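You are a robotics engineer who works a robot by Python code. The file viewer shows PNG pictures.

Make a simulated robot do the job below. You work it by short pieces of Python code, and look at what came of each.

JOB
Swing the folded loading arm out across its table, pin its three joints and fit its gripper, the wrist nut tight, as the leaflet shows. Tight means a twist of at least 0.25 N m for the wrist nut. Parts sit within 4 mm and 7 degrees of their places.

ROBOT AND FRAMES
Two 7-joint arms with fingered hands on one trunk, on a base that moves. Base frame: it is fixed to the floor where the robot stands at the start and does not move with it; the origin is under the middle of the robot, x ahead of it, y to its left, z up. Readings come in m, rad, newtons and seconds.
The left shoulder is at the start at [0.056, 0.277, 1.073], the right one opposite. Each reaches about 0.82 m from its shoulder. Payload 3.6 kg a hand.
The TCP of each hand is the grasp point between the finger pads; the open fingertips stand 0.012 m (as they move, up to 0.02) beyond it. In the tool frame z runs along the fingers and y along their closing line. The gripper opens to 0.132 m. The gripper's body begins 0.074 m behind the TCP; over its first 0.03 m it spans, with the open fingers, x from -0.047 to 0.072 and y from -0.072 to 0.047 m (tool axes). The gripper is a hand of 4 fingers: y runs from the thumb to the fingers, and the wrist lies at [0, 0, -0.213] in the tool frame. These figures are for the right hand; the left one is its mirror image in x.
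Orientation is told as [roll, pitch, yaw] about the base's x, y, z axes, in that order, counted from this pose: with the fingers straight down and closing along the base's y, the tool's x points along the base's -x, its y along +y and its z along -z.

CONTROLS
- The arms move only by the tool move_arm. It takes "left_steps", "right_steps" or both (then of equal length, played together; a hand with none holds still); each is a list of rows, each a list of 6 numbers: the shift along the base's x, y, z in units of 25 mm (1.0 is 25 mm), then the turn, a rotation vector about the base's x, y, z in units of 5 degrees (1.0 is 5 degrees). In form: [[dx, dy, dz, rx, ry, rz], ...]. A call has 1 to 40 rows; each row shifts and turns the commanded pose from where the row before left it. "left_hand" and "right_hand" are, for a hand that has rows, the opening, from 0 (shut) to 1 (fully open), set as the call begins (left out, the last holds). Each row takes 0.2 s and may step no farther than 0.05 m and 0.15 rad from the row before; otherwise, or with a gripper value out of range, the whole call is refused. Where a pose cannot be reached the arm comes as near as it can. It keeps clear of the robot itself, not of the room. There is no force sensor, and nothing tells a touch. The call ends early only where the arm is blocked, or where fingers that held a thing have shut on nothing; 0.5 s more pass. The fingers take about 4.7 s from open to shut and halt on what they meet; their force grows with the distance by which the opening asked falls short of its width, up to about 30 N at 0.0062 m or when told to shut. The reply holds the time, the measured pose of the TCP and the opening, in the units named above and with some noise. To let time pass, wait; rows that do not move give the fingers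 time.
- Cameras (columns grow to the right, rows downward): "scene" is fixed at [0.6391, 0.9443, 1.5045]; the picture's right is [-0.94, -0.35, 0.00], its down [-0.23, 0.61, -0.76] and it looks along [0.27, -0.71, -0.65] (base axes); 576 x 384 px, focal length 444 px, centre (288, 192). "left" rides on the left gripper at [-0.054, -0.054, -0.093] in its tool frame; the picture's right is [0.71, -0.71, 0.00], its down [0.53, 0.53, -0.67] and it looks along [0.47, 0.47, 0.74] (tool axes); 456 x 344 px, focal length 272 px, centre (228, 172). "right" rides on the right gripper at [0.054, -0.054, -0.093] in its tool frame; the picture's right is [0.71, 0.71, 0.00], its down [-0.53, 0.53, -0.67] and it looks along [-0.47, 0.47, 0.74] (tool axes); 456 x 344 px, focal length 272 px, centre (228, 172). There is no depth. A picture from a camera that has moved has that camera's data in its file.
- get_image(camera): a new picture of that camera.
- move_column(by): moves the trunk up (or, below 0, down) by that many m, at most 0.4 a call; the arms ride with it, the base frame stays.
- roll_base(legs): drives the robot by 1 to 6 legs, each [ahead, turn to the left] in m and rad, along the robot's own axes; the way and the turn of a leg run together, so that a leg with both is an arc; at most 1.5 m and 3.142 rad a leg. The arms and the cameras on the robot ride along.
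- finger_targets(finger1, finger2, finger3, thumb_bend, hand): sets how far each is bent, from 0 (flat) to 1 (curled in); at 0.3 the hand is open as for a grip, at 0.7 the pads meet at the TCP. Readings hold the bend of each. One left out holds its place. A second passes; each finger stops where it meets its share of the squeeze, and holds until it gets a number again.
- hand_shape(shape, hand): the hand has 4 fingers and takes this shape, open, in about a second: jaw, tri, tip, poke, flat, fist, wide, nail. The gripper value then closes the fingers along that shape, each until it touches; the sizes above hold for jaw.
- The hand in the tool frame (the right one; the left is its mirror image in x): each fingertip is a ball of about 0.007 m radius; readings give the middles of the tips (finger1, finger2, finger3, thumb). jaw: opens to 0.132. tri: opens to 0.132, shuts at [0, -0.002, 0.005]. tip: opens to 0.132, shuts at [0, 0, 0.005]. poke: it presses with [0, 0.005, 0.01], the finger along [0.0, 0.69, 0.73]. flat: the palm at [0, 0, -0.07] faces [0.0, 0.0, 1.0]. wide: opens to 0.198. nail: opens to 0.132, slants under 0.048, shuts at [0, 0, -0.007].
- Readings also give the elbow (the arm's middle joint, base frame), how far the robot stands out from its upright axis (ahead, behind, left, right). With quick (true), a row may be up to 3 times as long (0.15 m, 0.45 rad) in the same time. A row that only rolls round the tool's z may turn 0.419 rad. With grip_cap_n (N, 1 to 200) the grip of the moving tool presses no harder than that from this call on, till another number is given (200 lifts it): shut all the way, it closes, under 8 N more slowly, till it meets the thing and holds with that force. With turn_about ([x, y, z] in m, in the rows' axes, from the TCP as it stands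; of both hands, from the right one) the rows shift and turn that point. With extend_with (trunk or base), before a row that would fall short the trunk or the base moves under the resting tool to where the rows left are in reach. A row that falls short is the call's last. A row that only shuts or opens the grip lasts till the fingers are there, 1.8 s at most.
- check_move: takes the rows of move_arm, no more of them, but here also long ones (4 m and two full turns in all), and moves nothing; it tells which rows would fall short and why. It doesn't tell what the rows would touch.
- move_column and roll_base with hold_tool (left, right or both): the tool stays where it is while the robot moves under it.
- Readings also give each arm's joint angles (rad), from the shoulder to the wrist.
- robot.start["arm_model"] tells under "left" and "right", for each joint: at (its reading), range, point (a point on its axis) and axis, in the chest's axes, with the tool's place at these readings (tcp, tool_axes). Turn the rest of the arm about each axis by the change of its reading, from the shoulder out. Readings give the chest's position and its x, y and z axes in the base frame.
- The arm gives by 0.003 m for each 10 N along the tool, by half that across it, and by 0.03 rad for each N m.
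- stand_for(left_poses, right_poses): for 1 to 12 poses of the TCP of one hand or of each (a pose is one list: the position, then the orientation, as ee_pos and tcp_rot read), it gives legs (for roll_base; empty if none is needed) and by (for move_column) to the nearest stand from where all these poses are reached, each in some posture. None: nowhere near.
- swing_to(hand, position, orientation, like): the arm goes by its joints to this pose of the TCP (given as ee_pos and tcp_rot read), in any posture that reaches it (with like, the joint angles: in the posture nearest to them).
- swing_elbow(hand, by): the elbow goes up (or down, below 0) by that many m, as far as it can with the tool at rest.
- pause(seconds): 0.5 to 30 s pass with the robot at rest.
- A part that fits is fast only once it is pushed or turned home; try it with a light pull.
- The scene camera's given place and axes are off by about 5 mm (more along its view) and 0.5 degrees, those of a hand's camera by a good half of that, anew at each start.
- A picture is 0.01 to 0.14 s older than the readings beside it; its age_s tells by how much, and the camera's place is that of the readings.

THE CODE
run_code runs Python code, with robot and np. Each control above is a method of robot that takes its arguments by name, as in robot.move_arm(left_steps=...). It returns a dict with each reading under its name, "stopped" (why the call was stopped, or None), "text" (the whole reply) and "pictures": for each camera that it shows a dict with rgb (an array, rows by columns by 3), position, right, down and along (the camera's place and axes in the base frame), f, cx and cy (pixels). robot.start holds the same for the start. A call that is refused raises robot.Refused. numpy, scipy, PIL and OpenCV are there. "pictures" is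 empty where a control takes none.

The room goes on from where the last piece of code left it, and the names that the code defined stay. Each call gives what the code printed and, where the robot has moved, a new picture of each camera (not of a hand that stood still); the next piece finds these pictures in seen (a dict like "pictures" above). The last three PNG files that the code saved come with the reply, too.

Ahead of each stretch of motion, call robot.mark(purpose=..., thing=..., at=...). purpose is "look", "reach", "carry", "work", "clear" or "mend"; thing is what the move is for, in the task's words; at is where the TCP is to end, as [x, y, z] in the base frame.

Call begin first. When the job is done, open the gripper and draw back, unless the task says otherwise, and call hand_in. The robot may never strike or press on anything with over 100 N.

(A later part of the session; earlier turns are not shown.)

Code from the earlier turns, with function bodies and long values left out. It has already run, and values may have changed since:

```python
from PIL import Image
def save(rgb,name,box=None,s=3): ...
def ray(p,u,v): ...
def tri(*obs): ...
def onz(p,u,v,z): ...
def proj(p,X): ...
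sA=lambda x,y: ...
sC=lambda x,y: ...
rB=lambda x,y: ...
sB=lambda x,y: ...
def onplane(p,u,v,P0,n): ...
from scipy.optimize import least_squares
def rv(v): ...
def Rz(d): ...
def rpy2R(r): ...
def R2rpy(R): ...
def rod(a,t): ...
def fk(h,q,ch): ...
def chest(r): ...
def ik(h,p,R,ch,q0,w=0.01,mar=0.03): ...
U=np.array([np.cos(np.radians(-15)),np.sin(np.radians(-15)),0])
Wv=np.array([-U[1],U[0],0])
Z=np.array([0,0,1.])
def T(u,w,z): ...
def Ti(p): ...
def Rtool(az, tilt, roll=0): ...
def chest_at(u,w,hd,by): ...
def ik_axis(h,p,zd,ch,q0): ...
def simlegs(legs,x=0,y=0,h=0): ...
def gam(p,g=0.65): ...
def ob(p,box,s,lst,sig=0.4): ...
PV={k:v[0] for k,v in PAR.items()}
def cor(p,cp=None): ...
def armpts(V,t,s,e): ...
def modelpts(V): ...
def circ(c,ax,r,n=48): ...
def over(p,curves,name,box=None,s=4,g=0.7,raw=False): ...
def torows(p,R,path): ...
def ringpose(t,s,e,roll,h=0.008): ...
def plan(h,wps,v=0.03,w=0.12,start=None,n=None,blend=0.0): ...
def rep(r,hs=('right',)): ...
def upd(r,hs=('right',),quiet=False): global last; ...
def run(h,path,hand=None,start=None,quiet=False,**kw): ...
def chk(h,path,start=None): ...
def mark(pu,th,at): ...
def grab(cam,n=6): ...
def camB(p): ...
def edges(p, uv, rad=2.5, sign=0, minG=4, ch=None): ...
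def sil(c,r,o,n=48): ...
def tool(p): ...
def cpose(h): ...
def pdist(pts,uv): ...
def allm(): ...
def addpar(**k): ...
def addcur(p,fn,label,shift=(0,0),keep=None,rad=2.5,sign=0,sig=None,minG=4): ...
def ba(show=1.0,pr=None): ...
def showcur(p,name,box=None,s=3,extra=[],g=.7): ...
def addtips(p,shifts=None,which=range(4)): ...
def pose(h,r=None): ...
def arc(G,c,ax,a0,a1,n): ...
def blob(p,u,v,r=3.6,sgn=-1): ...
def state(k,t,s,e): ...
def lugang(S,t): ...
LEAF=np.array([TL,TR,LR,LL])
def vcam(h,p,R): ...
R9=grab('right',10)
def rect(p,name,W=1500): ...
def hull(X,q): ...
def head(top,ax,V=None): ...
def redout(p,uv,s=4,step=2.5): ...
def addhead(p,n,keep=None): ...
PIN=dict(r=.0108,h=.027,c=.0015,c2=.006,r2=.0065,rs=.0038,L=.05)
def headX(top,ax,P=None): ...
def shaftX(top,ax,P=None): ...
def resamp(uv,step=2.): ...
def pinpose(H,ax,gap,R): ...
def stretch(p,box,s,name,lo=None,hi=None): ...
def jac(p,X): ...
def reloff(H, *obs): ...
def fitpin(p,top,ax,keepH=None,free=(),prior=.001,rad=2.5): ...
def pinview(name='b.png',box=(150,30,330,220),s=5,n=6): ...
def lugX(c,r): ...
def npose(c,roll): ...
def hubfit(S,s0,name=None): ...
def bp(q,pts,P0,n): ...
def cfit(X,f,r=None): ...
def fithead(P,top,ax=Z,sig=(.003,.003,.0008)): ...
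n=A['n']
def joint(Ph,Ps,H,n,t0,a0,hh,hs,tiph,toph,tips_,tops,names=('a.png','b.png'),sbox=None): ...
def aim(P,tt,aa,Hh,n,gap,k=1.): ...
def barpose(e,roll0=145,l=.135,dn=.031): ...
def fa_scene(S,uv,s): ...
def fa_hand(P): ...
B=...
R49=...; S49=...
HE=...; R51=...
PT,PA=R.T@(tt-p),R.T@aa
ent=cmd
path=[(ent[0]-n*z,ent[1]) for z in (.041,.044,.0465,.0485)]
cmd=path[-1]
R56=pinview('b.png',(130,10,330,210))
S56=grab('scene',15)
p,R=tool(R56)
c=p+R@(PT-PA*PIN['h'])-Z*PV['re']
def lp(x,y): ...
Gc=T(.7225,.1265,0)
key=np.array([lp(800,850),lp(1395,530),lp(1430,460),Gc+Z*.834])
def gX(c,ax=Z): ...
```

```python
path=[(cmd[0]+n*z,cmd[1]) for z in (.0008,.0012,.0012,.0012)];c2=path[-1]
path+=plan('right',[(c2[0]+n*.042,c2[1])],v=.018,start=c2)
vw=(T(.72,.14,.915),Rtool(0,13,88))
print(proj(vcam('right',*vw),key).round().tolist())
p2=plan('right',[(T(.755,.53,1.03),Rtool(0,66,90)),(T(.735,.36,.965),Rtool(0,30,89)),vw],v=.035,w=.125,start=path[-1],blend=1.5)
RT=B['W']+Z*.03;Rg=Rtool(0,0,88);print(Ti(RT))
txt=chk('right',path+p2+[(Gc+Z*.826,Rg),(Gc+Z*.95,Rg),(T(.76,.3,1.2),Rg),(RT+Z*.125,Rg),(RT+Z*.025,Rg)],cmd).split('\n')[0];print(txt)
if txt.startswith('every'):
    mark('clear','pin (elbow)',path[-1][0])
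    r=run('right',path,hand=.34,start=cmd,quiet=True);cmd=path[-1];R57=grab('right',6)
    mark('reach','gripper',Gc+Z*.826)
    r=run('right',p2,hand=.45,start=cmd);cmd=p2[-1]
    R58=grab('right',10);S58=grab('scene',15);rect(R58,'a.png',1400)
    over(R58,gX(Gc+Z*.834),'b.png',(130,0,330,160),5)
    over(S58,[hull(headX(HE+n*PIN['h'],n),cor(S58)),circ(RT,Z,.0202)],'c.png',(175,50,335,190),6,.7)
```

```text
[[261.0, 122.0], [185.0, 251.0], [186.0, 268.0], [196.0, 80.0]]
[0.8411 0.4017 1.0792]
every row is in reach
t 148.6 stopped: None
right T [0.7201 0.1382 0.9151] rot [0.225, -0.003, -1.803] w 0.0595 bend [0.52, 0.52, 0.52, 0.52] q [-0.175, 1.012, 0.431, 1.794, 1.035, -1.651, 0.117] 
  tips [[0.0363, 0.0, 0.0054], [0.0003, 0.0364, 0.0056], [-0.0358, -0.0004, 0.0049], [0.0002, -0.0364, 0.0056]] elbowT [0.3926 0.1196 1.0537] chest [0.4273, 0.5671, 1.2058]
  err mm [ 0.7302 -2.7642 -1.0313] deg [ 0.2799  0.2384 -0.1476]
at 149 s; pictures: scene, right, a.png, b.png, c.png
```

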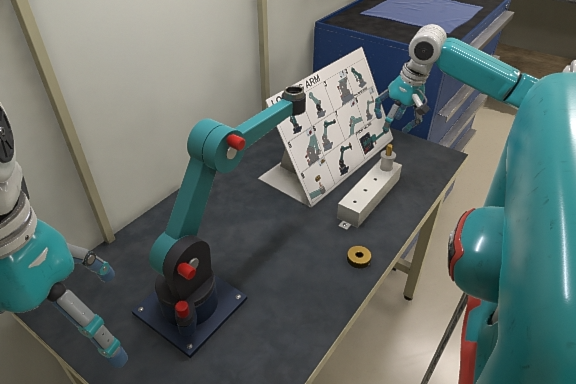

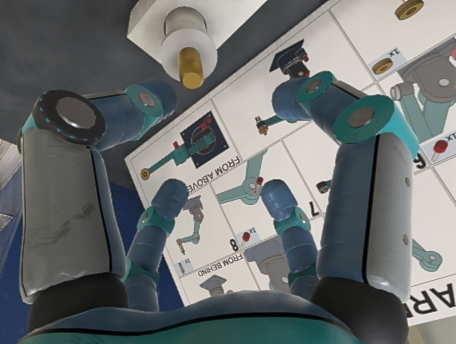

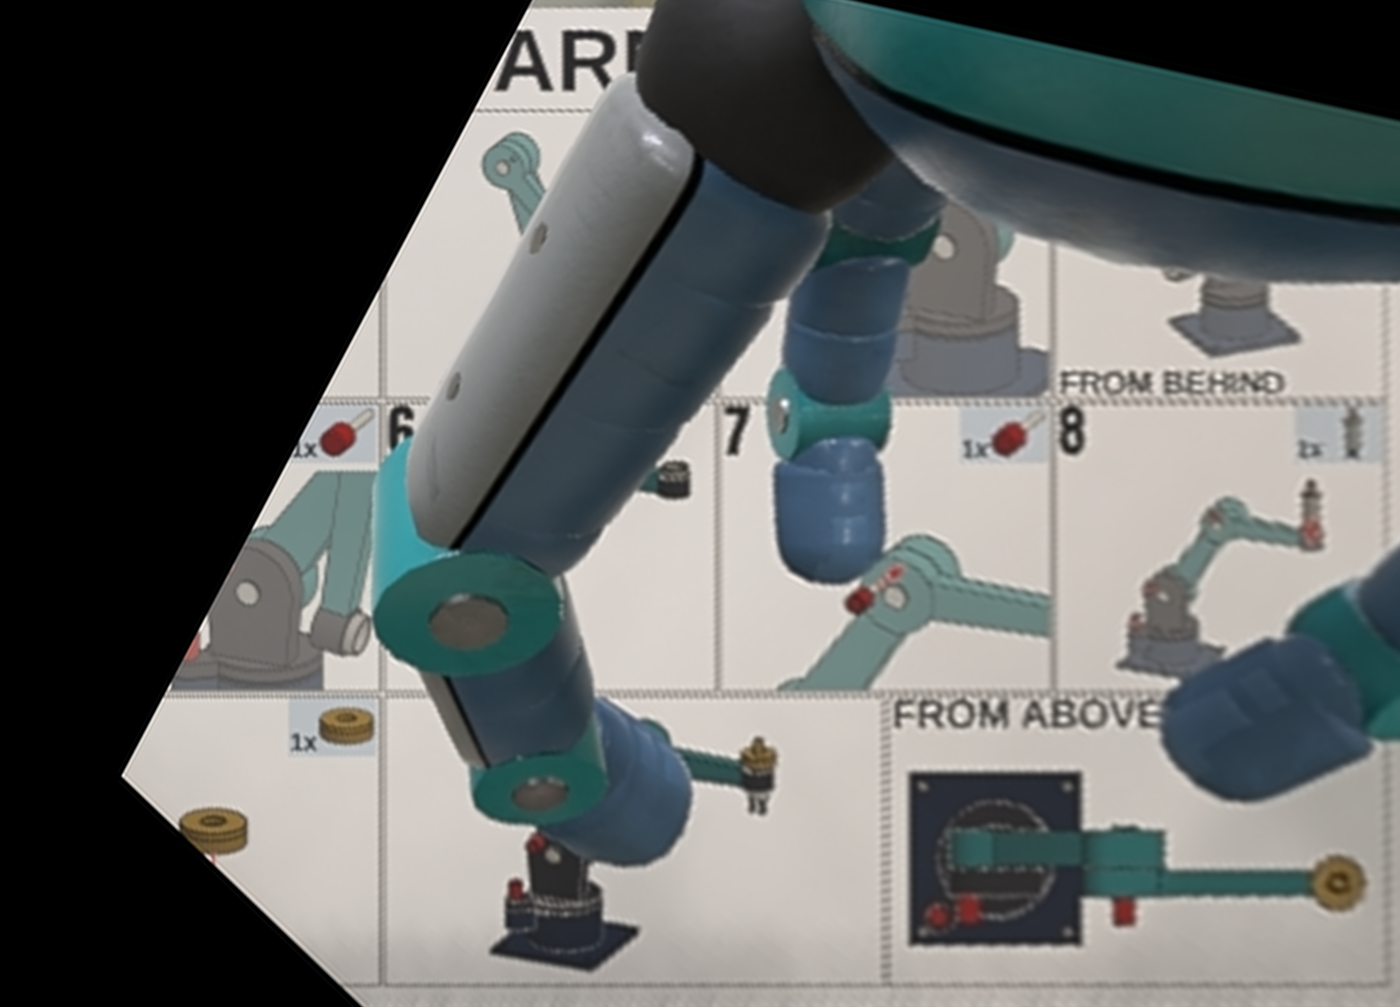

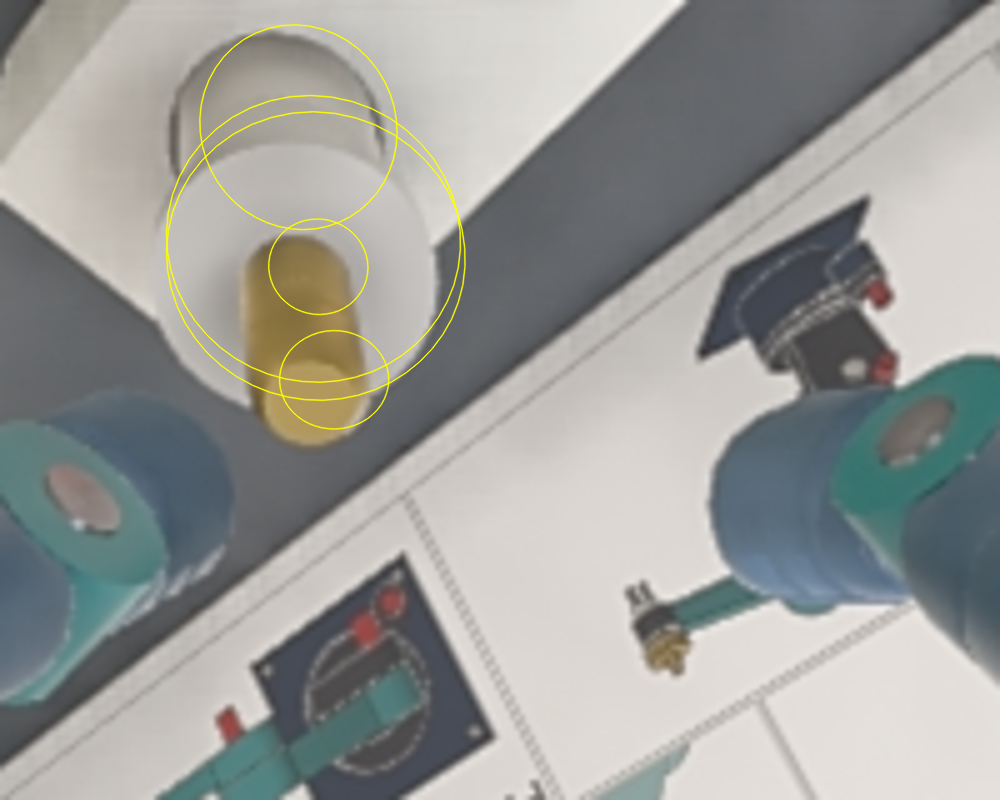

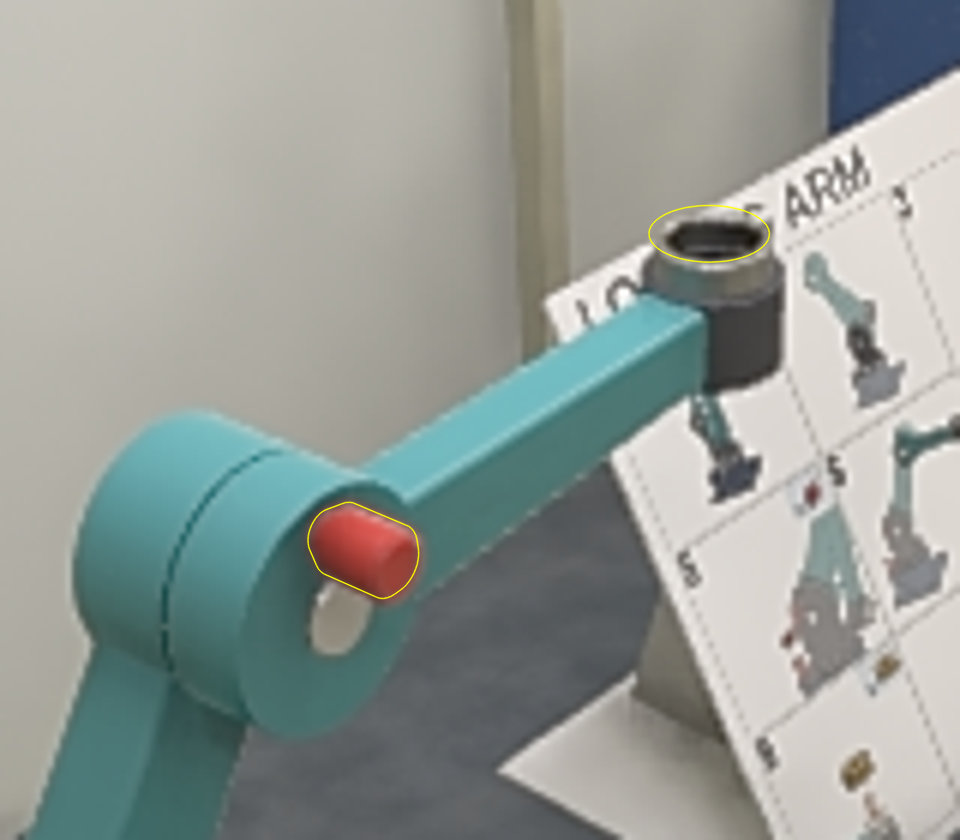

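```python
st_=onz(cor(R58),192.4,80.6,.8325);fl_=onz(cor(R58),130+298/5,283/5,.8045);print(Ti(st_),Ti(fl_))
c=(st_+fl_)/2*[1,1,0]+T(-.0004,.0018,0)
gg=(c+Z*.8245,Rg)
path=plan('right',[(gg[0]+Z*.035,Rg),gg],v=.018,start=cmd,blend=.7)
r=run('right',path,hand=.3,start=cmd);cmd=path[-1]
R59=grab('right',8);p,R=tool(R59)
def gX(c,ax=Z): return [circ(c,ax,.0065),circ(c-ax*.029,ax,.0075),circ(c-ax*.029,ax,.0198),circ(c-ax*.072,ax,.016)]
over(R59,gX(p+Z*.009),'a.png',(130,50,330,230),5,.8);
```

```text
[0.7232 0.1216 0.8325] [0.722  0.1227 0.8045]
t 150.6 stopped: None
right T [0.7199 0.1233 0.8247] rot [-0.003, 0.003, -1.8] w 0.0398 bend [0.59, 0.58, 0.58, 0.58] q [-0.016, 0.988, 0.175, 1.456, 0.977, -1.628, 0.003] 
  tips [[0.0266, -0.0002, 0.0056], [0.0005, 0.026, 0.0049], [-0.0257, -0.0001, 0.0044], [0.0002, -0.0272, 0.0049]] elbowT [0.4304 0.1377 1.0381] chest [0.4274, 0.5671, 1.2058]
  err mm [ 0.1233 -1.4857 -0.5988] deg [ 0.0817  0.2315 -0.1943]
at 151 s; pictures: scene, right, a.png
```

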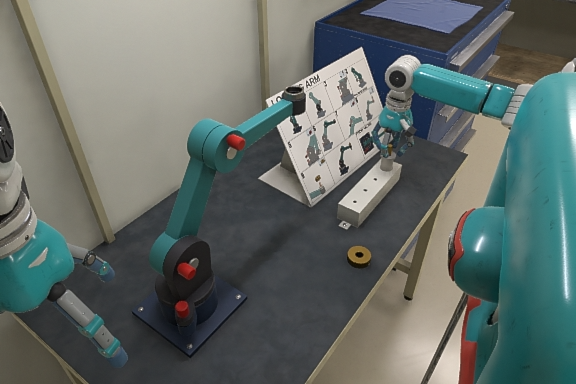

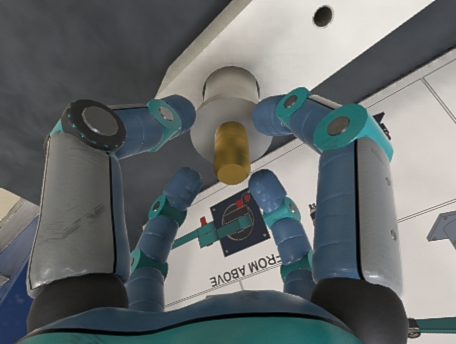

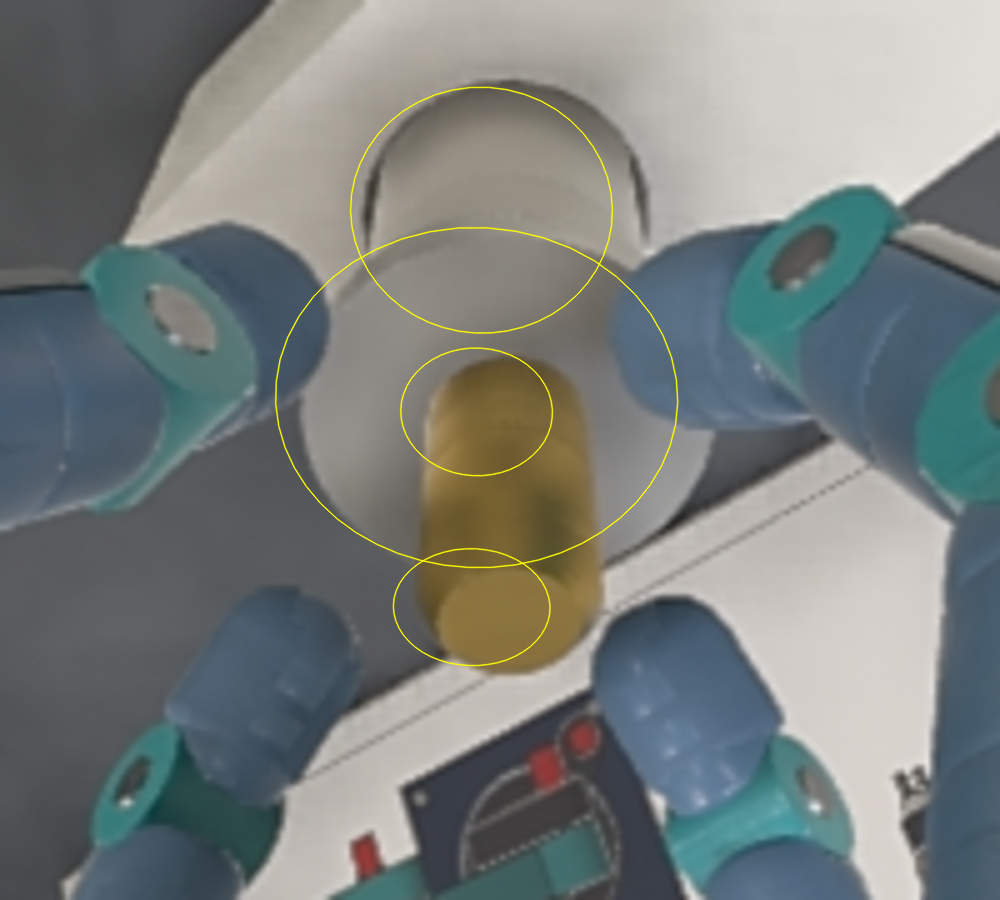

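```python
dn=R59['down']*[1,1,0];dn/=np.linalg.norm(dn)
g=(cmd[0]+R59['right']*.003+dn*.0008+Z*.0005,cmd[1])
r=run('right',[g],start=cmd,quiet=True);cmd=g
r=upd(robot.move_arm(right_steps=[[0]*6],right_hand=0.0,grip_cap_n=22))
R60=grab('right',6);save(gam(R60,.8),'c.png',(130,50,330,230),4)
if r['right_gripper_width']>.007:
    mark('carry','gripper',RT+Z*.025)
    path=plan('right',[(cmd[0]+Z*.085,cmd[1])],v=.016,start=cmd)
    r=run('right',path,start=cmd);cmd=path[-1]
    R61=grab('right',8);S61=grab('scene',30);save(gam(R61,.8),'a.png',(130,20,330,220),5);save(gam(S61,.8),'b.png',(365,110,425,180),14)
```

```text
t 153.2 stopped: None
right T [0.7231 0.1244 0.8244] rot [-0.006, 0.004, -1.8] w 0.0098 bend [0.66, 0.67, 0.69, 0.67] q [-0.003, 0.988, 0.169, 1.447, 0.976, -1.63, 0.002] 
  tips [[0.0136, -0.0004, 0.0059], [0.0004, 0.0137, 0.0048], [-0.0086, -0.0002, 0.005], [0.0004, -0.0094, 0.0054]] elbowT [0.4355 0.1385 1.0364] chest [0.4274, 0.567, 1.2058]
t 155.3 stopped: None
right T [0.7263 0.1256 0.9096] rot [-0.004, 0.002, -1.8] w 0.0097 bend [0.66, 0.67, 0.69, 0.68] q [-0.003, 1.133, 0.239, 1.566, 1.126, -1.77, 0.093] 
  tips [[0.0136, -0.0004, 0.0059], [0.0005, 0.0126, 0.0033], [-0.0082, -0.0002, 0.0053], [-0.0003, -0.0093, 0.0047]] elbowT [0.4385 0.1176 1.0817] chest [0.4277, 0.567, 1.2055]
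  err mm [ 1.1866 -0.9635 -0.927 ] deg [ 0.2003  0.1547 -0.2257]
at 155 s; pictures: scene, right, c.png, a.png, b.png
```

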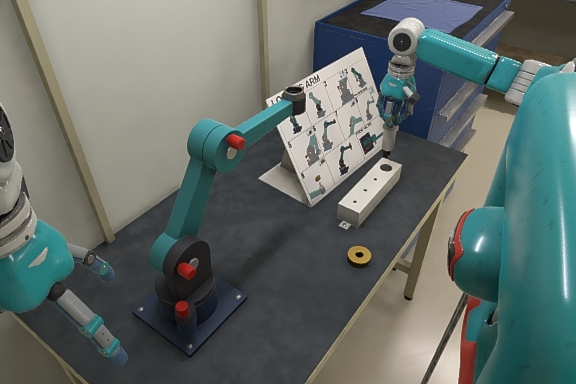

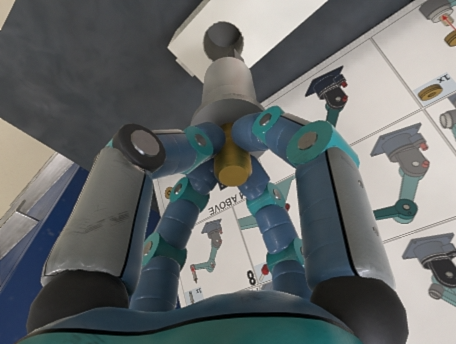

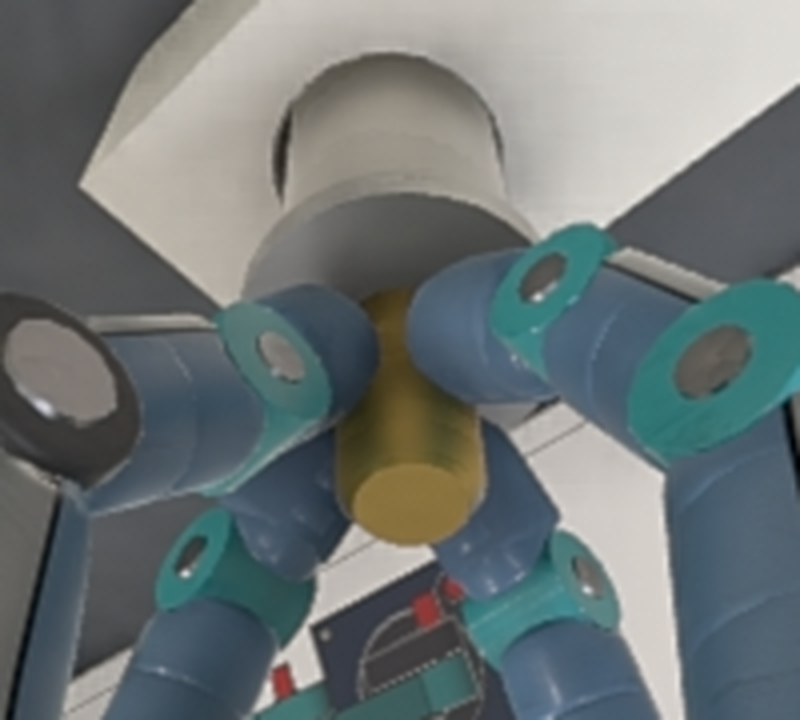

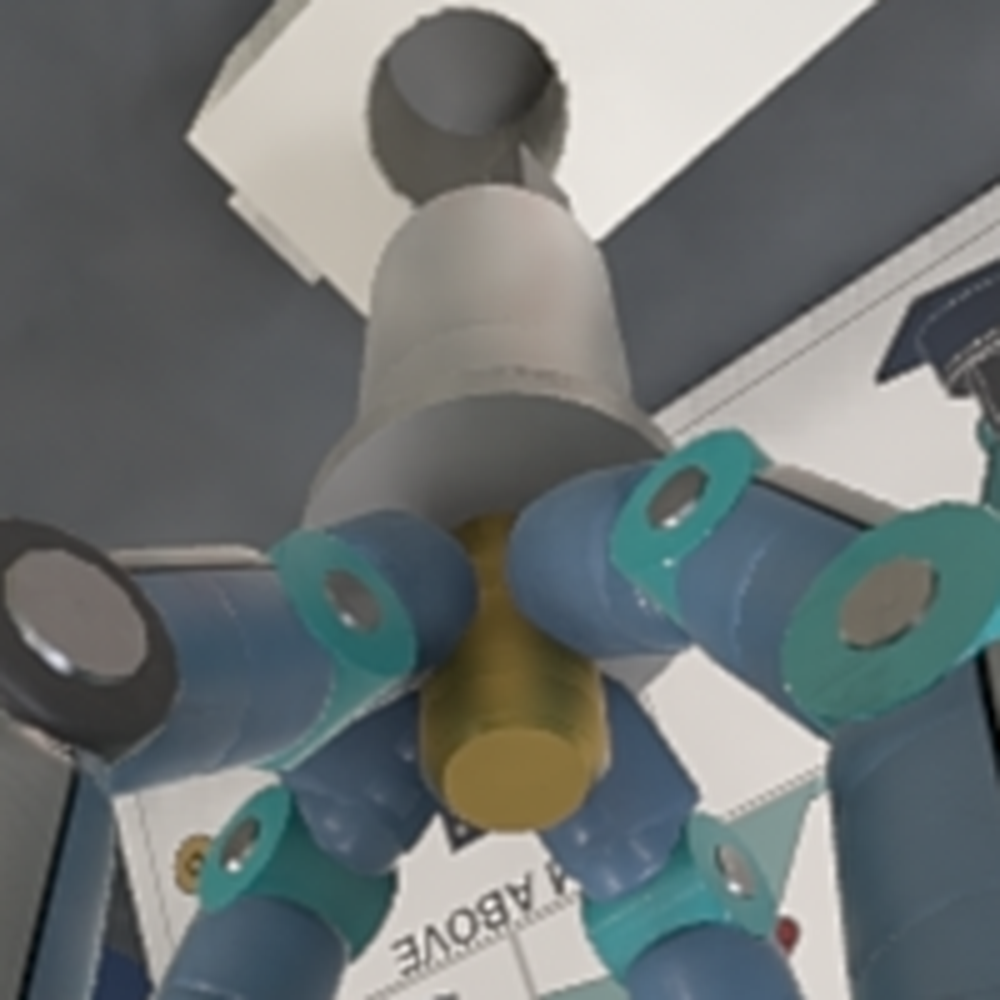

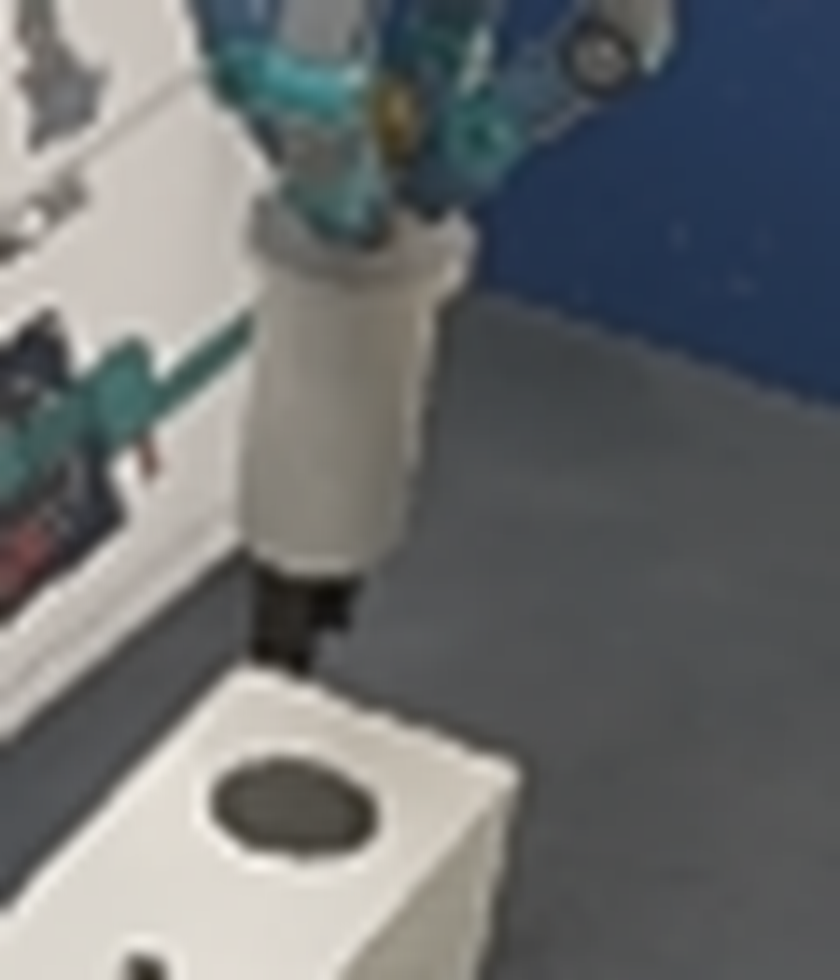

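```python
R=cmd[1];GO=np.array([.0025,.0016,0])
tg=(RT+T(-.001,0,.128)-R@GO,R)
path=plan('right',[(T(.745,.20,1.08),R),(T(.79,.32,1.21),R),tg],v=.033,start=cmd,blend=1.5)
txt=chk('right',path+[(tg[0]-Z*.1,R)],cmd).split('\n')[0];print(txt,len(path))
if txt.startswith('every'):
    r=run('right',path,start=cmd);cmd=path[-1]
    R62=grab('right',10);S62=grab('scene',25);save(gam(R62,.7),'a.png',(130,0,330,200),5);save(gam(S62,.8),'b.png',(260,0,335,125),9)
```

```text
every row is in reach 17
t 159.2 stopped: None
right T [0.8407 0.3994 1.2094] rot [-0.006, 0.002, -1.8] w 0.0096 bend [0.66, 0.67, 0.69, 0.68] q [1.696, 1.229, -1.22, 1.309, 1.817, -1.887, 0.696] 
  tips [[0.0136, -0.0004, 0.0059], [0.0005, 0.0126, 0.0033], [-0.0095, 0.0005, 0.005], [-0.0003, -0.0093, 0.0047]] elbowT [0.6175 0.2394 1.3295] chest [0.4262, 0.568, 1.205]
  err mm [1.5868 0.221  1.5133] deg [ 0.1045  0.2466 -0.1751]
at 159 s; pictures: scene, right, a.png, b.png
```

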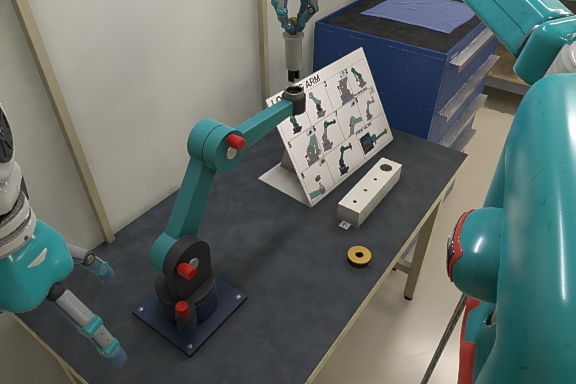

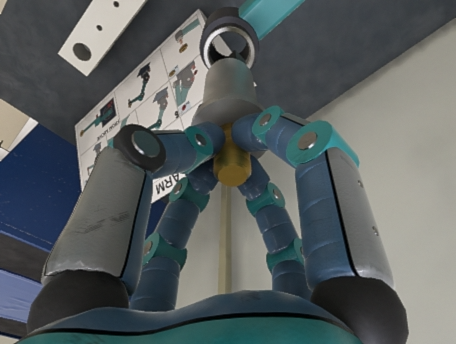

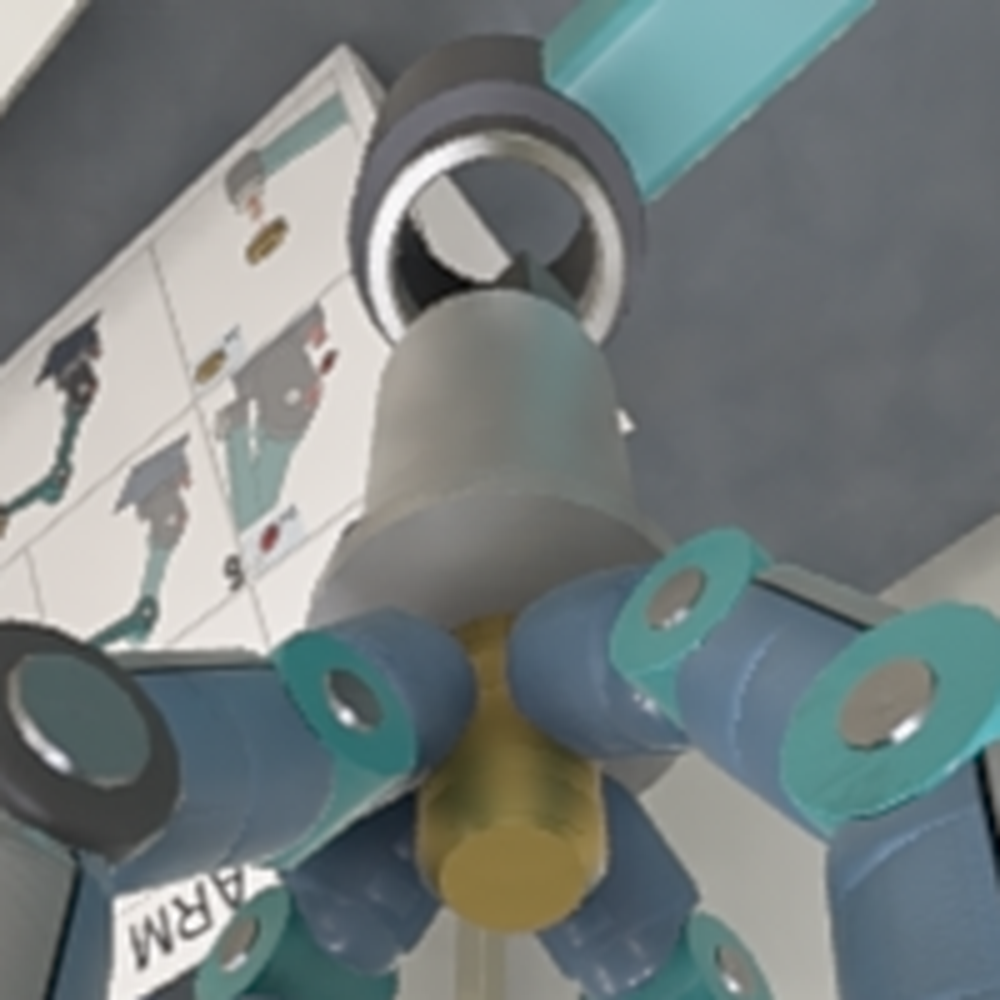

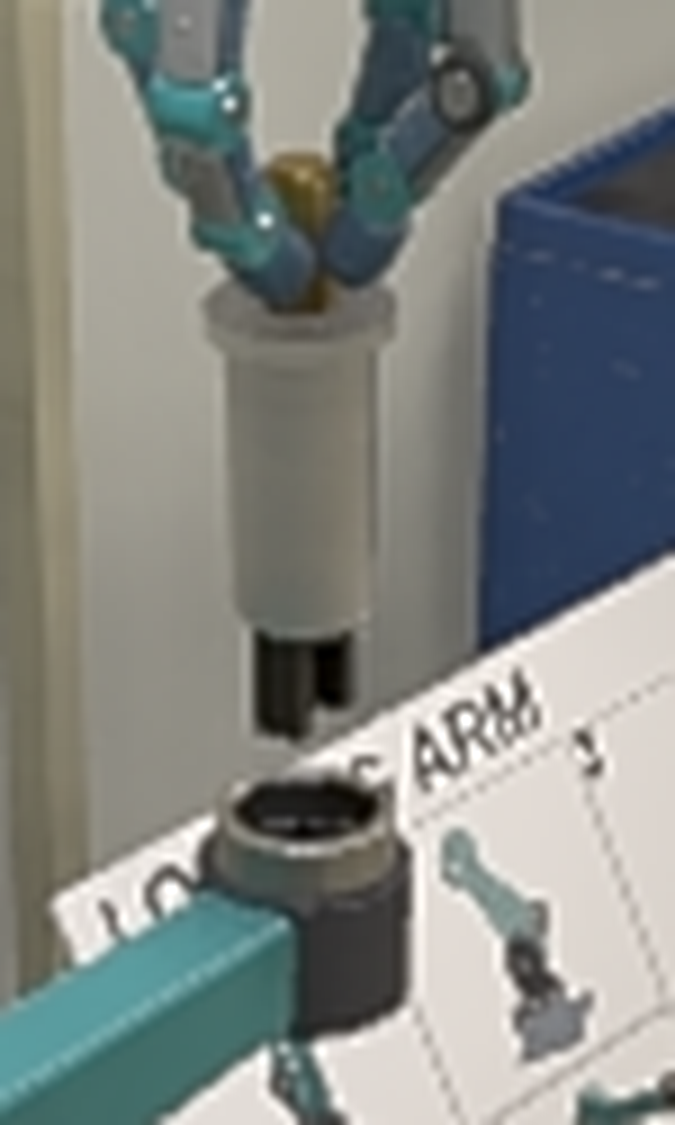

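```python
GP=dict(rb=.0158,Lb=.088,cb=.002,rs=.0078,rf=.0200,Lf=.029)
def bodyX(t,a,P): return np.vstack([circ(t-a*.035,a,P['rb'],64),circ(t-a*(P['Lb']-P['cb']),a,P['rb'],64),circ(t-a*P['Lb'],a,P['rb']-P['cb'],64)])
def stemX(t,a,P): return np.vstack([circ(t,a,P['rs']-.0015,48),circ(t-a*.0015,a,P['rs'],48),circ(t-a*.028,a,P['rs'],48)])
def poly(P,pts,box,s,rad=1.5,step=1.5):
    return edges(P,resamp(np.array(pts)/s+box,step),rad,minG=4).reshape(-1,2)
hb=np.vstack([poly(R62,[(368,490),(378,400),(395,350),(430,310),(470,290),(495,286)],(130,0),5),poly(R62,[(580,322),(608,365),(618,400)],(130,0),5),poly(R62,[(626,450),(633,500)],(130,0),5)])
hst=poly(R62,[(417,800),(417,860),(435,895),(470,922),(510,933),(555,922),(592,890),(607,850),(605,800)],(130,0),5)
hrg=poly(R62,[(385,330),(367,270),(372,215),(405,165),(450,137),(500,128),(550,140),(595,177),(622,230),(624,290),(608,335)],(130,0),5,2)
sb=np.vstack([poly(S62,[(226,380),(234,600)],(260,0),9,1.2,1),poly(S62,[(378,380),(373,600)],(260,0),9,1.2,1),poly(S62,[(262,630),(305,640),(345,630)],(260,0),9,1.2,1)])
sst=poly(S62,[(270,165),(282,153),(302,150),(322,154),(334,168)],(260,0),9,1.2,1)
srg=poly(S62,[(235,815),(255,790),(308,779),(355,788),(378,811),(355,833),(308,842),(258,834),(235,815)],(260,0),9,1.2,1)
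p,R=tool(R62);qh,qs=cor(R62),cor(S62);t0=p+R@(GO+[0,0,-.0085]);ks=['rb','Lb','rs']
def un(x):
    a=Z+U*x[3]+Wv*x[4];P=dict(GP);P.update({k:GP[k]+x[11+i] for i,k in enumerate(ks)});q=dict(qs);q['position']=qs['position']+x[8:11];return t0+x[:3],a/np.linalg.norm(a),RT+x[5:8],q,P
def f(x):
    t,a,rt,q,P=un(x)
    return np.r_[pdist(hb,proj(qh,hull(bodyX(t,a,P),qh))),pdist(hst,proj(qh,hull(stemX(t,a,P),qh))),pdist(hrg,proj(qh,circ(rt,Z,.0204,64))),pdist(sb,proj(q,hull(bodyX(t,a,P),q))),pdist(sst,proj(q,hull(stemX(t,a,P),q))),pdist(srg,proj(q,circ(rt,Z,.0165+x[14],64))),
      R.T@x[:3]/[.001,.001,.002],x[8:11]/.004,x[11:15]/[.001,.005,.001,.001]]
o=least_squares(f,np.zeros(15),x_scale='jac',loss='soft_l1',f_scale=.5);gt,ga,rt,q,GP2=un(o.x)
print('axis',np.degrees(Ti(ga)[:2]),'bottom-ring',Ti(gt-ga*GP2['Lb']-rt)*1000,'top in tool',R.T@(gt-p),GP2,'scene off',Ti(o.x[8:11])*1000,'ring',Ti(rt),np.abs(o.fun).mean())
so=o.x[8:11]
def jawX(t,a,yaw,A_=.012,t_=.007,b=.005,L=.114):
    e=Rz(yaw)@Wv;e=e-a*(e@a);g=np.cross(a,e);out=[]
    for s in(-1,1):
        c=[t-a*L+e*s*x+g*y for x,y in[(A_,b),(A_,-b),(A_-t_,-b),(A_-t_,b),(A_,b)]];out.append(np.array(c));out+=[np.array([k,k+a*.02]) for k in c[:4]]
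    return out
over(R62,[hull(bodyX(gt,ga,GP2),qh),hull(stemX(gt,ga,GP2),qh),circ(rt,Z,.0204)]+jawX(gt,ga,0),'a.png',(170,15,290,195),5)
Image.fromarray(np.hstack([over(P_,[],None,(215,42,250,68),22,.6) for P_ in (R61,R62)])).save('b.png')
Image.fromarray(np.hstack([over(S62,[],None,(283,64,305,88),30,.5),over(S62,jawX(gt-so,ga,0),None,(283,64,305,88),30,.5)])).save('c.png')
```

```text
axis [-0.0512  1.4358] bottom-ring [ 1.4062 -1.104  46.4852] top in tool [ 0.0024  0.0023 -0.0106] {'rb': np.float64(0.015907284829825178), 'Lb': np.float64(0.09653111481614117), 'cb': 0.002, 'rs': np.float64(0.007965650535264702), 'rf': 0.02, 'Lf': 0.029} scene off [0.2535 1.1722 0.3516] ring [0.8412 0.4005 1.0763] 0.2240918205435266
at 159 s; pictures: a.png, b.png, c.png
```

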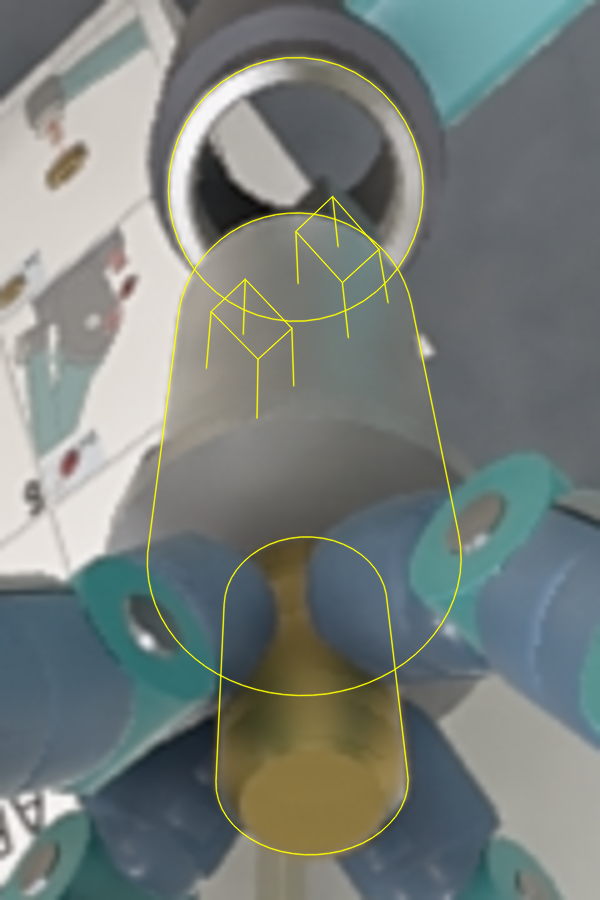

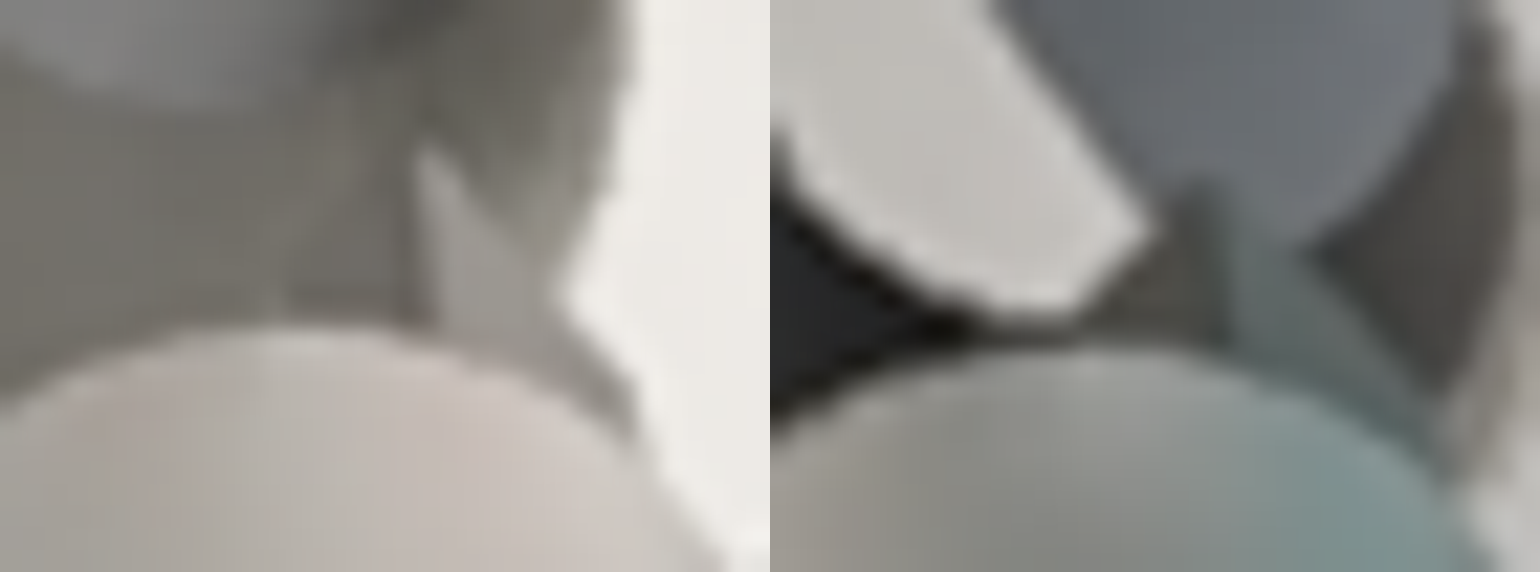

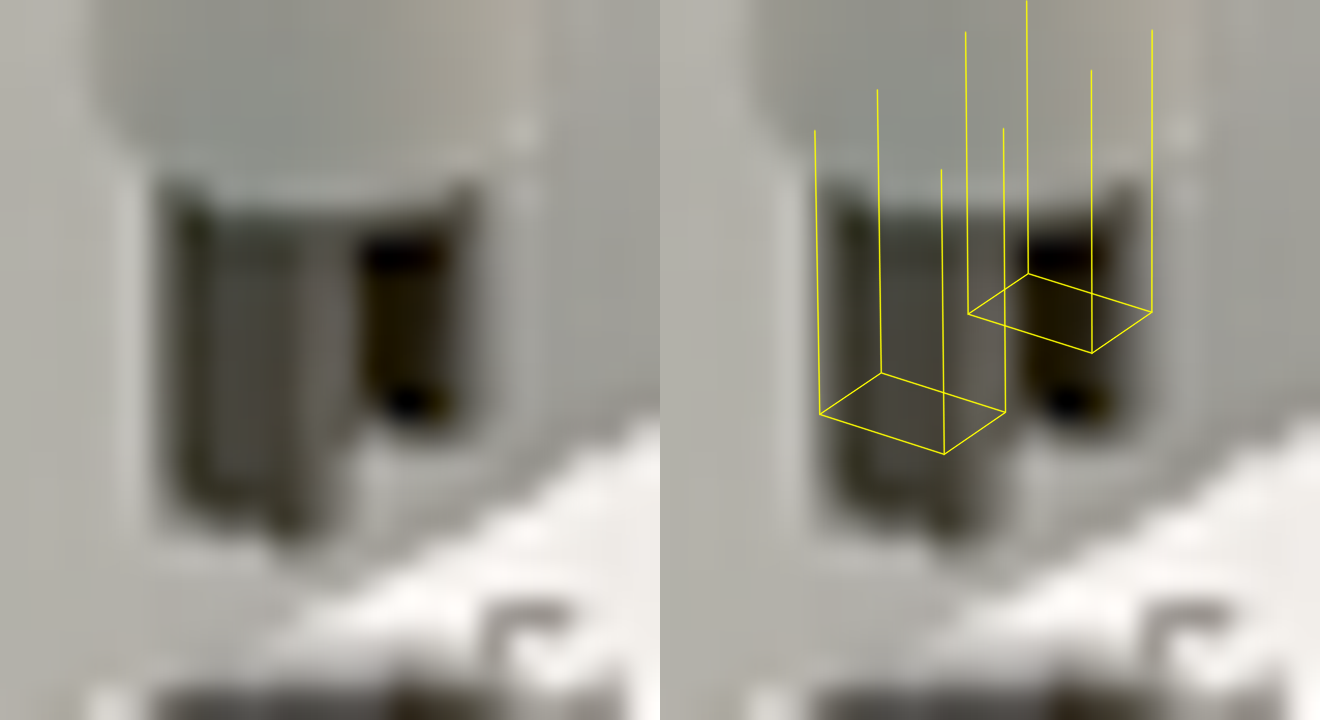

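```python
p,R=tool(R62);bot=gt-ga*GP2['Lb'];dR=rv(np.cross(ga,Z)*.8)
tg=(cmd[0]+(rt+Z*.006+dR@(p-bot))-p,dR@cmd[1]);print(Ti(tg[0]-cmd[0]))
GT,GA=R.T@(gt-p),R.T@ga
path=plan('right',[(tg[0]+Z*.025,tg[1]),tg],v=.009,start=cmd)
r=run('right',path,start=cmd);cmd=path[-1]
R63=grab('right',10);S63=grab('scene',25);save(gam(R63,.7),'a.png',(170,15,290,135),8);save(gam(S63,.8),'b.png',(272,35,318,115),13)
```

```text
[-0.0013 -0.0006 -0.0405]
t 161.1 stopped: None
right T [0.8389 0.3998 1.1665] rot [-0.001, 0.024, -1.799] w 0.0098 bend [0.66, 0.67, 0.69, 0.68] q [1.599, 1.269, -1.211, 1.408, 1.813, -1.785, 0.721] 
  tips [[0.0136, -0.0004, 0.0059], [0.0005, 0.0126, 0.0033], [-0.0095, 0.0005, 0.005], [-0.0003, -0.0093, 0.0047]] elbowT [0.6158 0.2243 1.3103] chest [0.4263, 0.5681, 1.205]
  err mm [ 1.7465 -0.3579 -1.2256] deg [ 0.18    0.0539 -0.1853]
at 161 s; pictures: scene, right, a.png, b.png
```

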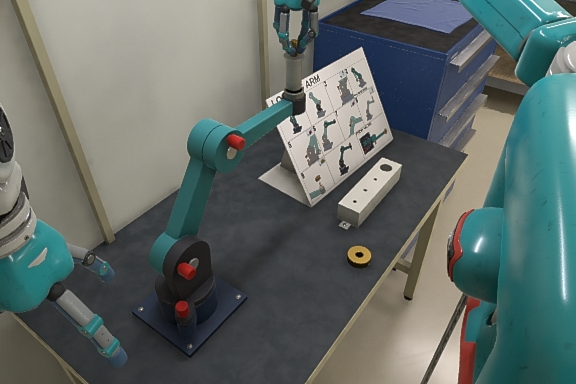

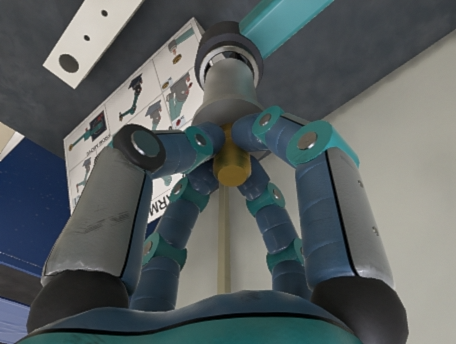

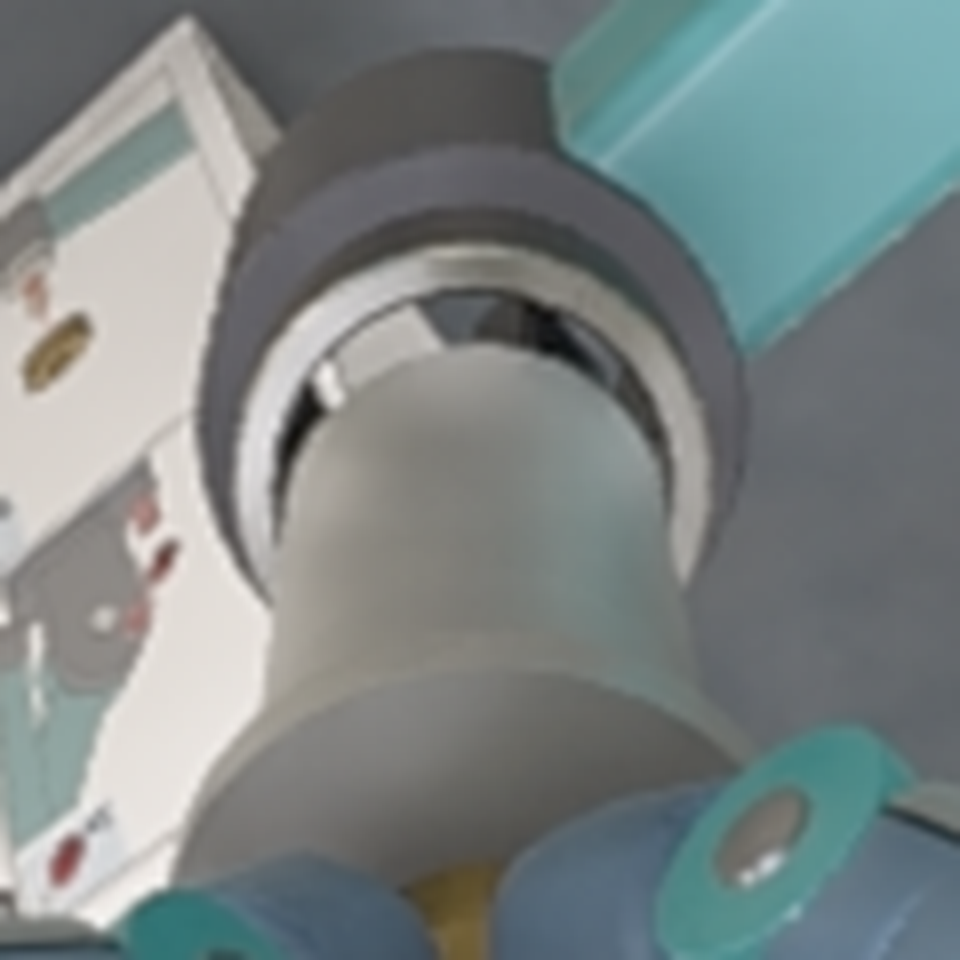

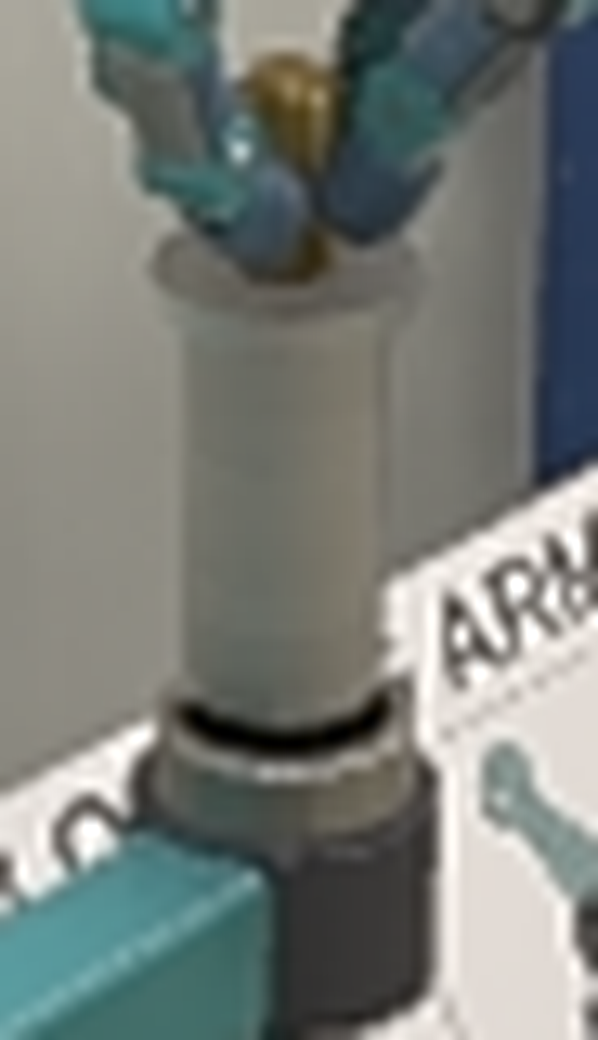

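```python
ent=(cmd[0]+S63['right']*.0005,cmd[1])
path=[(ent[0]-Z*z,ent[1]) for z in (.002,.005,.008,.012,.017,.022)]
r=run('right',path,start=cmd);cmd=path[-1]
if pose('right')[0][2]-cmd[0][2]<.0025:
    R64=grab('right',3)
    d=np.abs(R64['rgb'][160:190,212:254]-R63['rgb'][160:190,212:254]).mean();print('stem change',d)
    if d<6:
        path=plan('right',[(ent[0]-Z*.060,ent[1])],v=.009,start=cmd)
        r=run('right',path,start=cmd);cmd=path[-1]
R65=grab('right',8);S65=grab('scene',20);save(gam(R65,.7),'a.png',(150,35,310,195),6);save(gam(S65,.8),'b.png',(272,55,318,135),13)
```

```text
t 163.5 stopped: None
right T [0.8387 0.3991 1.1452] rot [-0.001, 0.024, -1.799] w 0.0096 bend [0.66, 0.67, 0.69, 0.68] q [1.555, 1.279, -1.213, 1.449, 1.801, -1.74, 0.733] 
  tips [[0.0136, -0.0004, 0.0059], [0.0005, 0.0126, 0.0033], [-0.0095, 0.0005, 0.005], [-0.0003, -0.0093, 0.0047]] elbowT [0.6124 0.2186 1.3008] chest [0.4263, 0.568, 1.205]
  err mm [ 0.853   0.183  -1.6955] deg [ 0.1498 -0.0528 -0.2273]
stem change 12.014312169312166
at 164 s; pictures: scene, right, a.png, b.png
```

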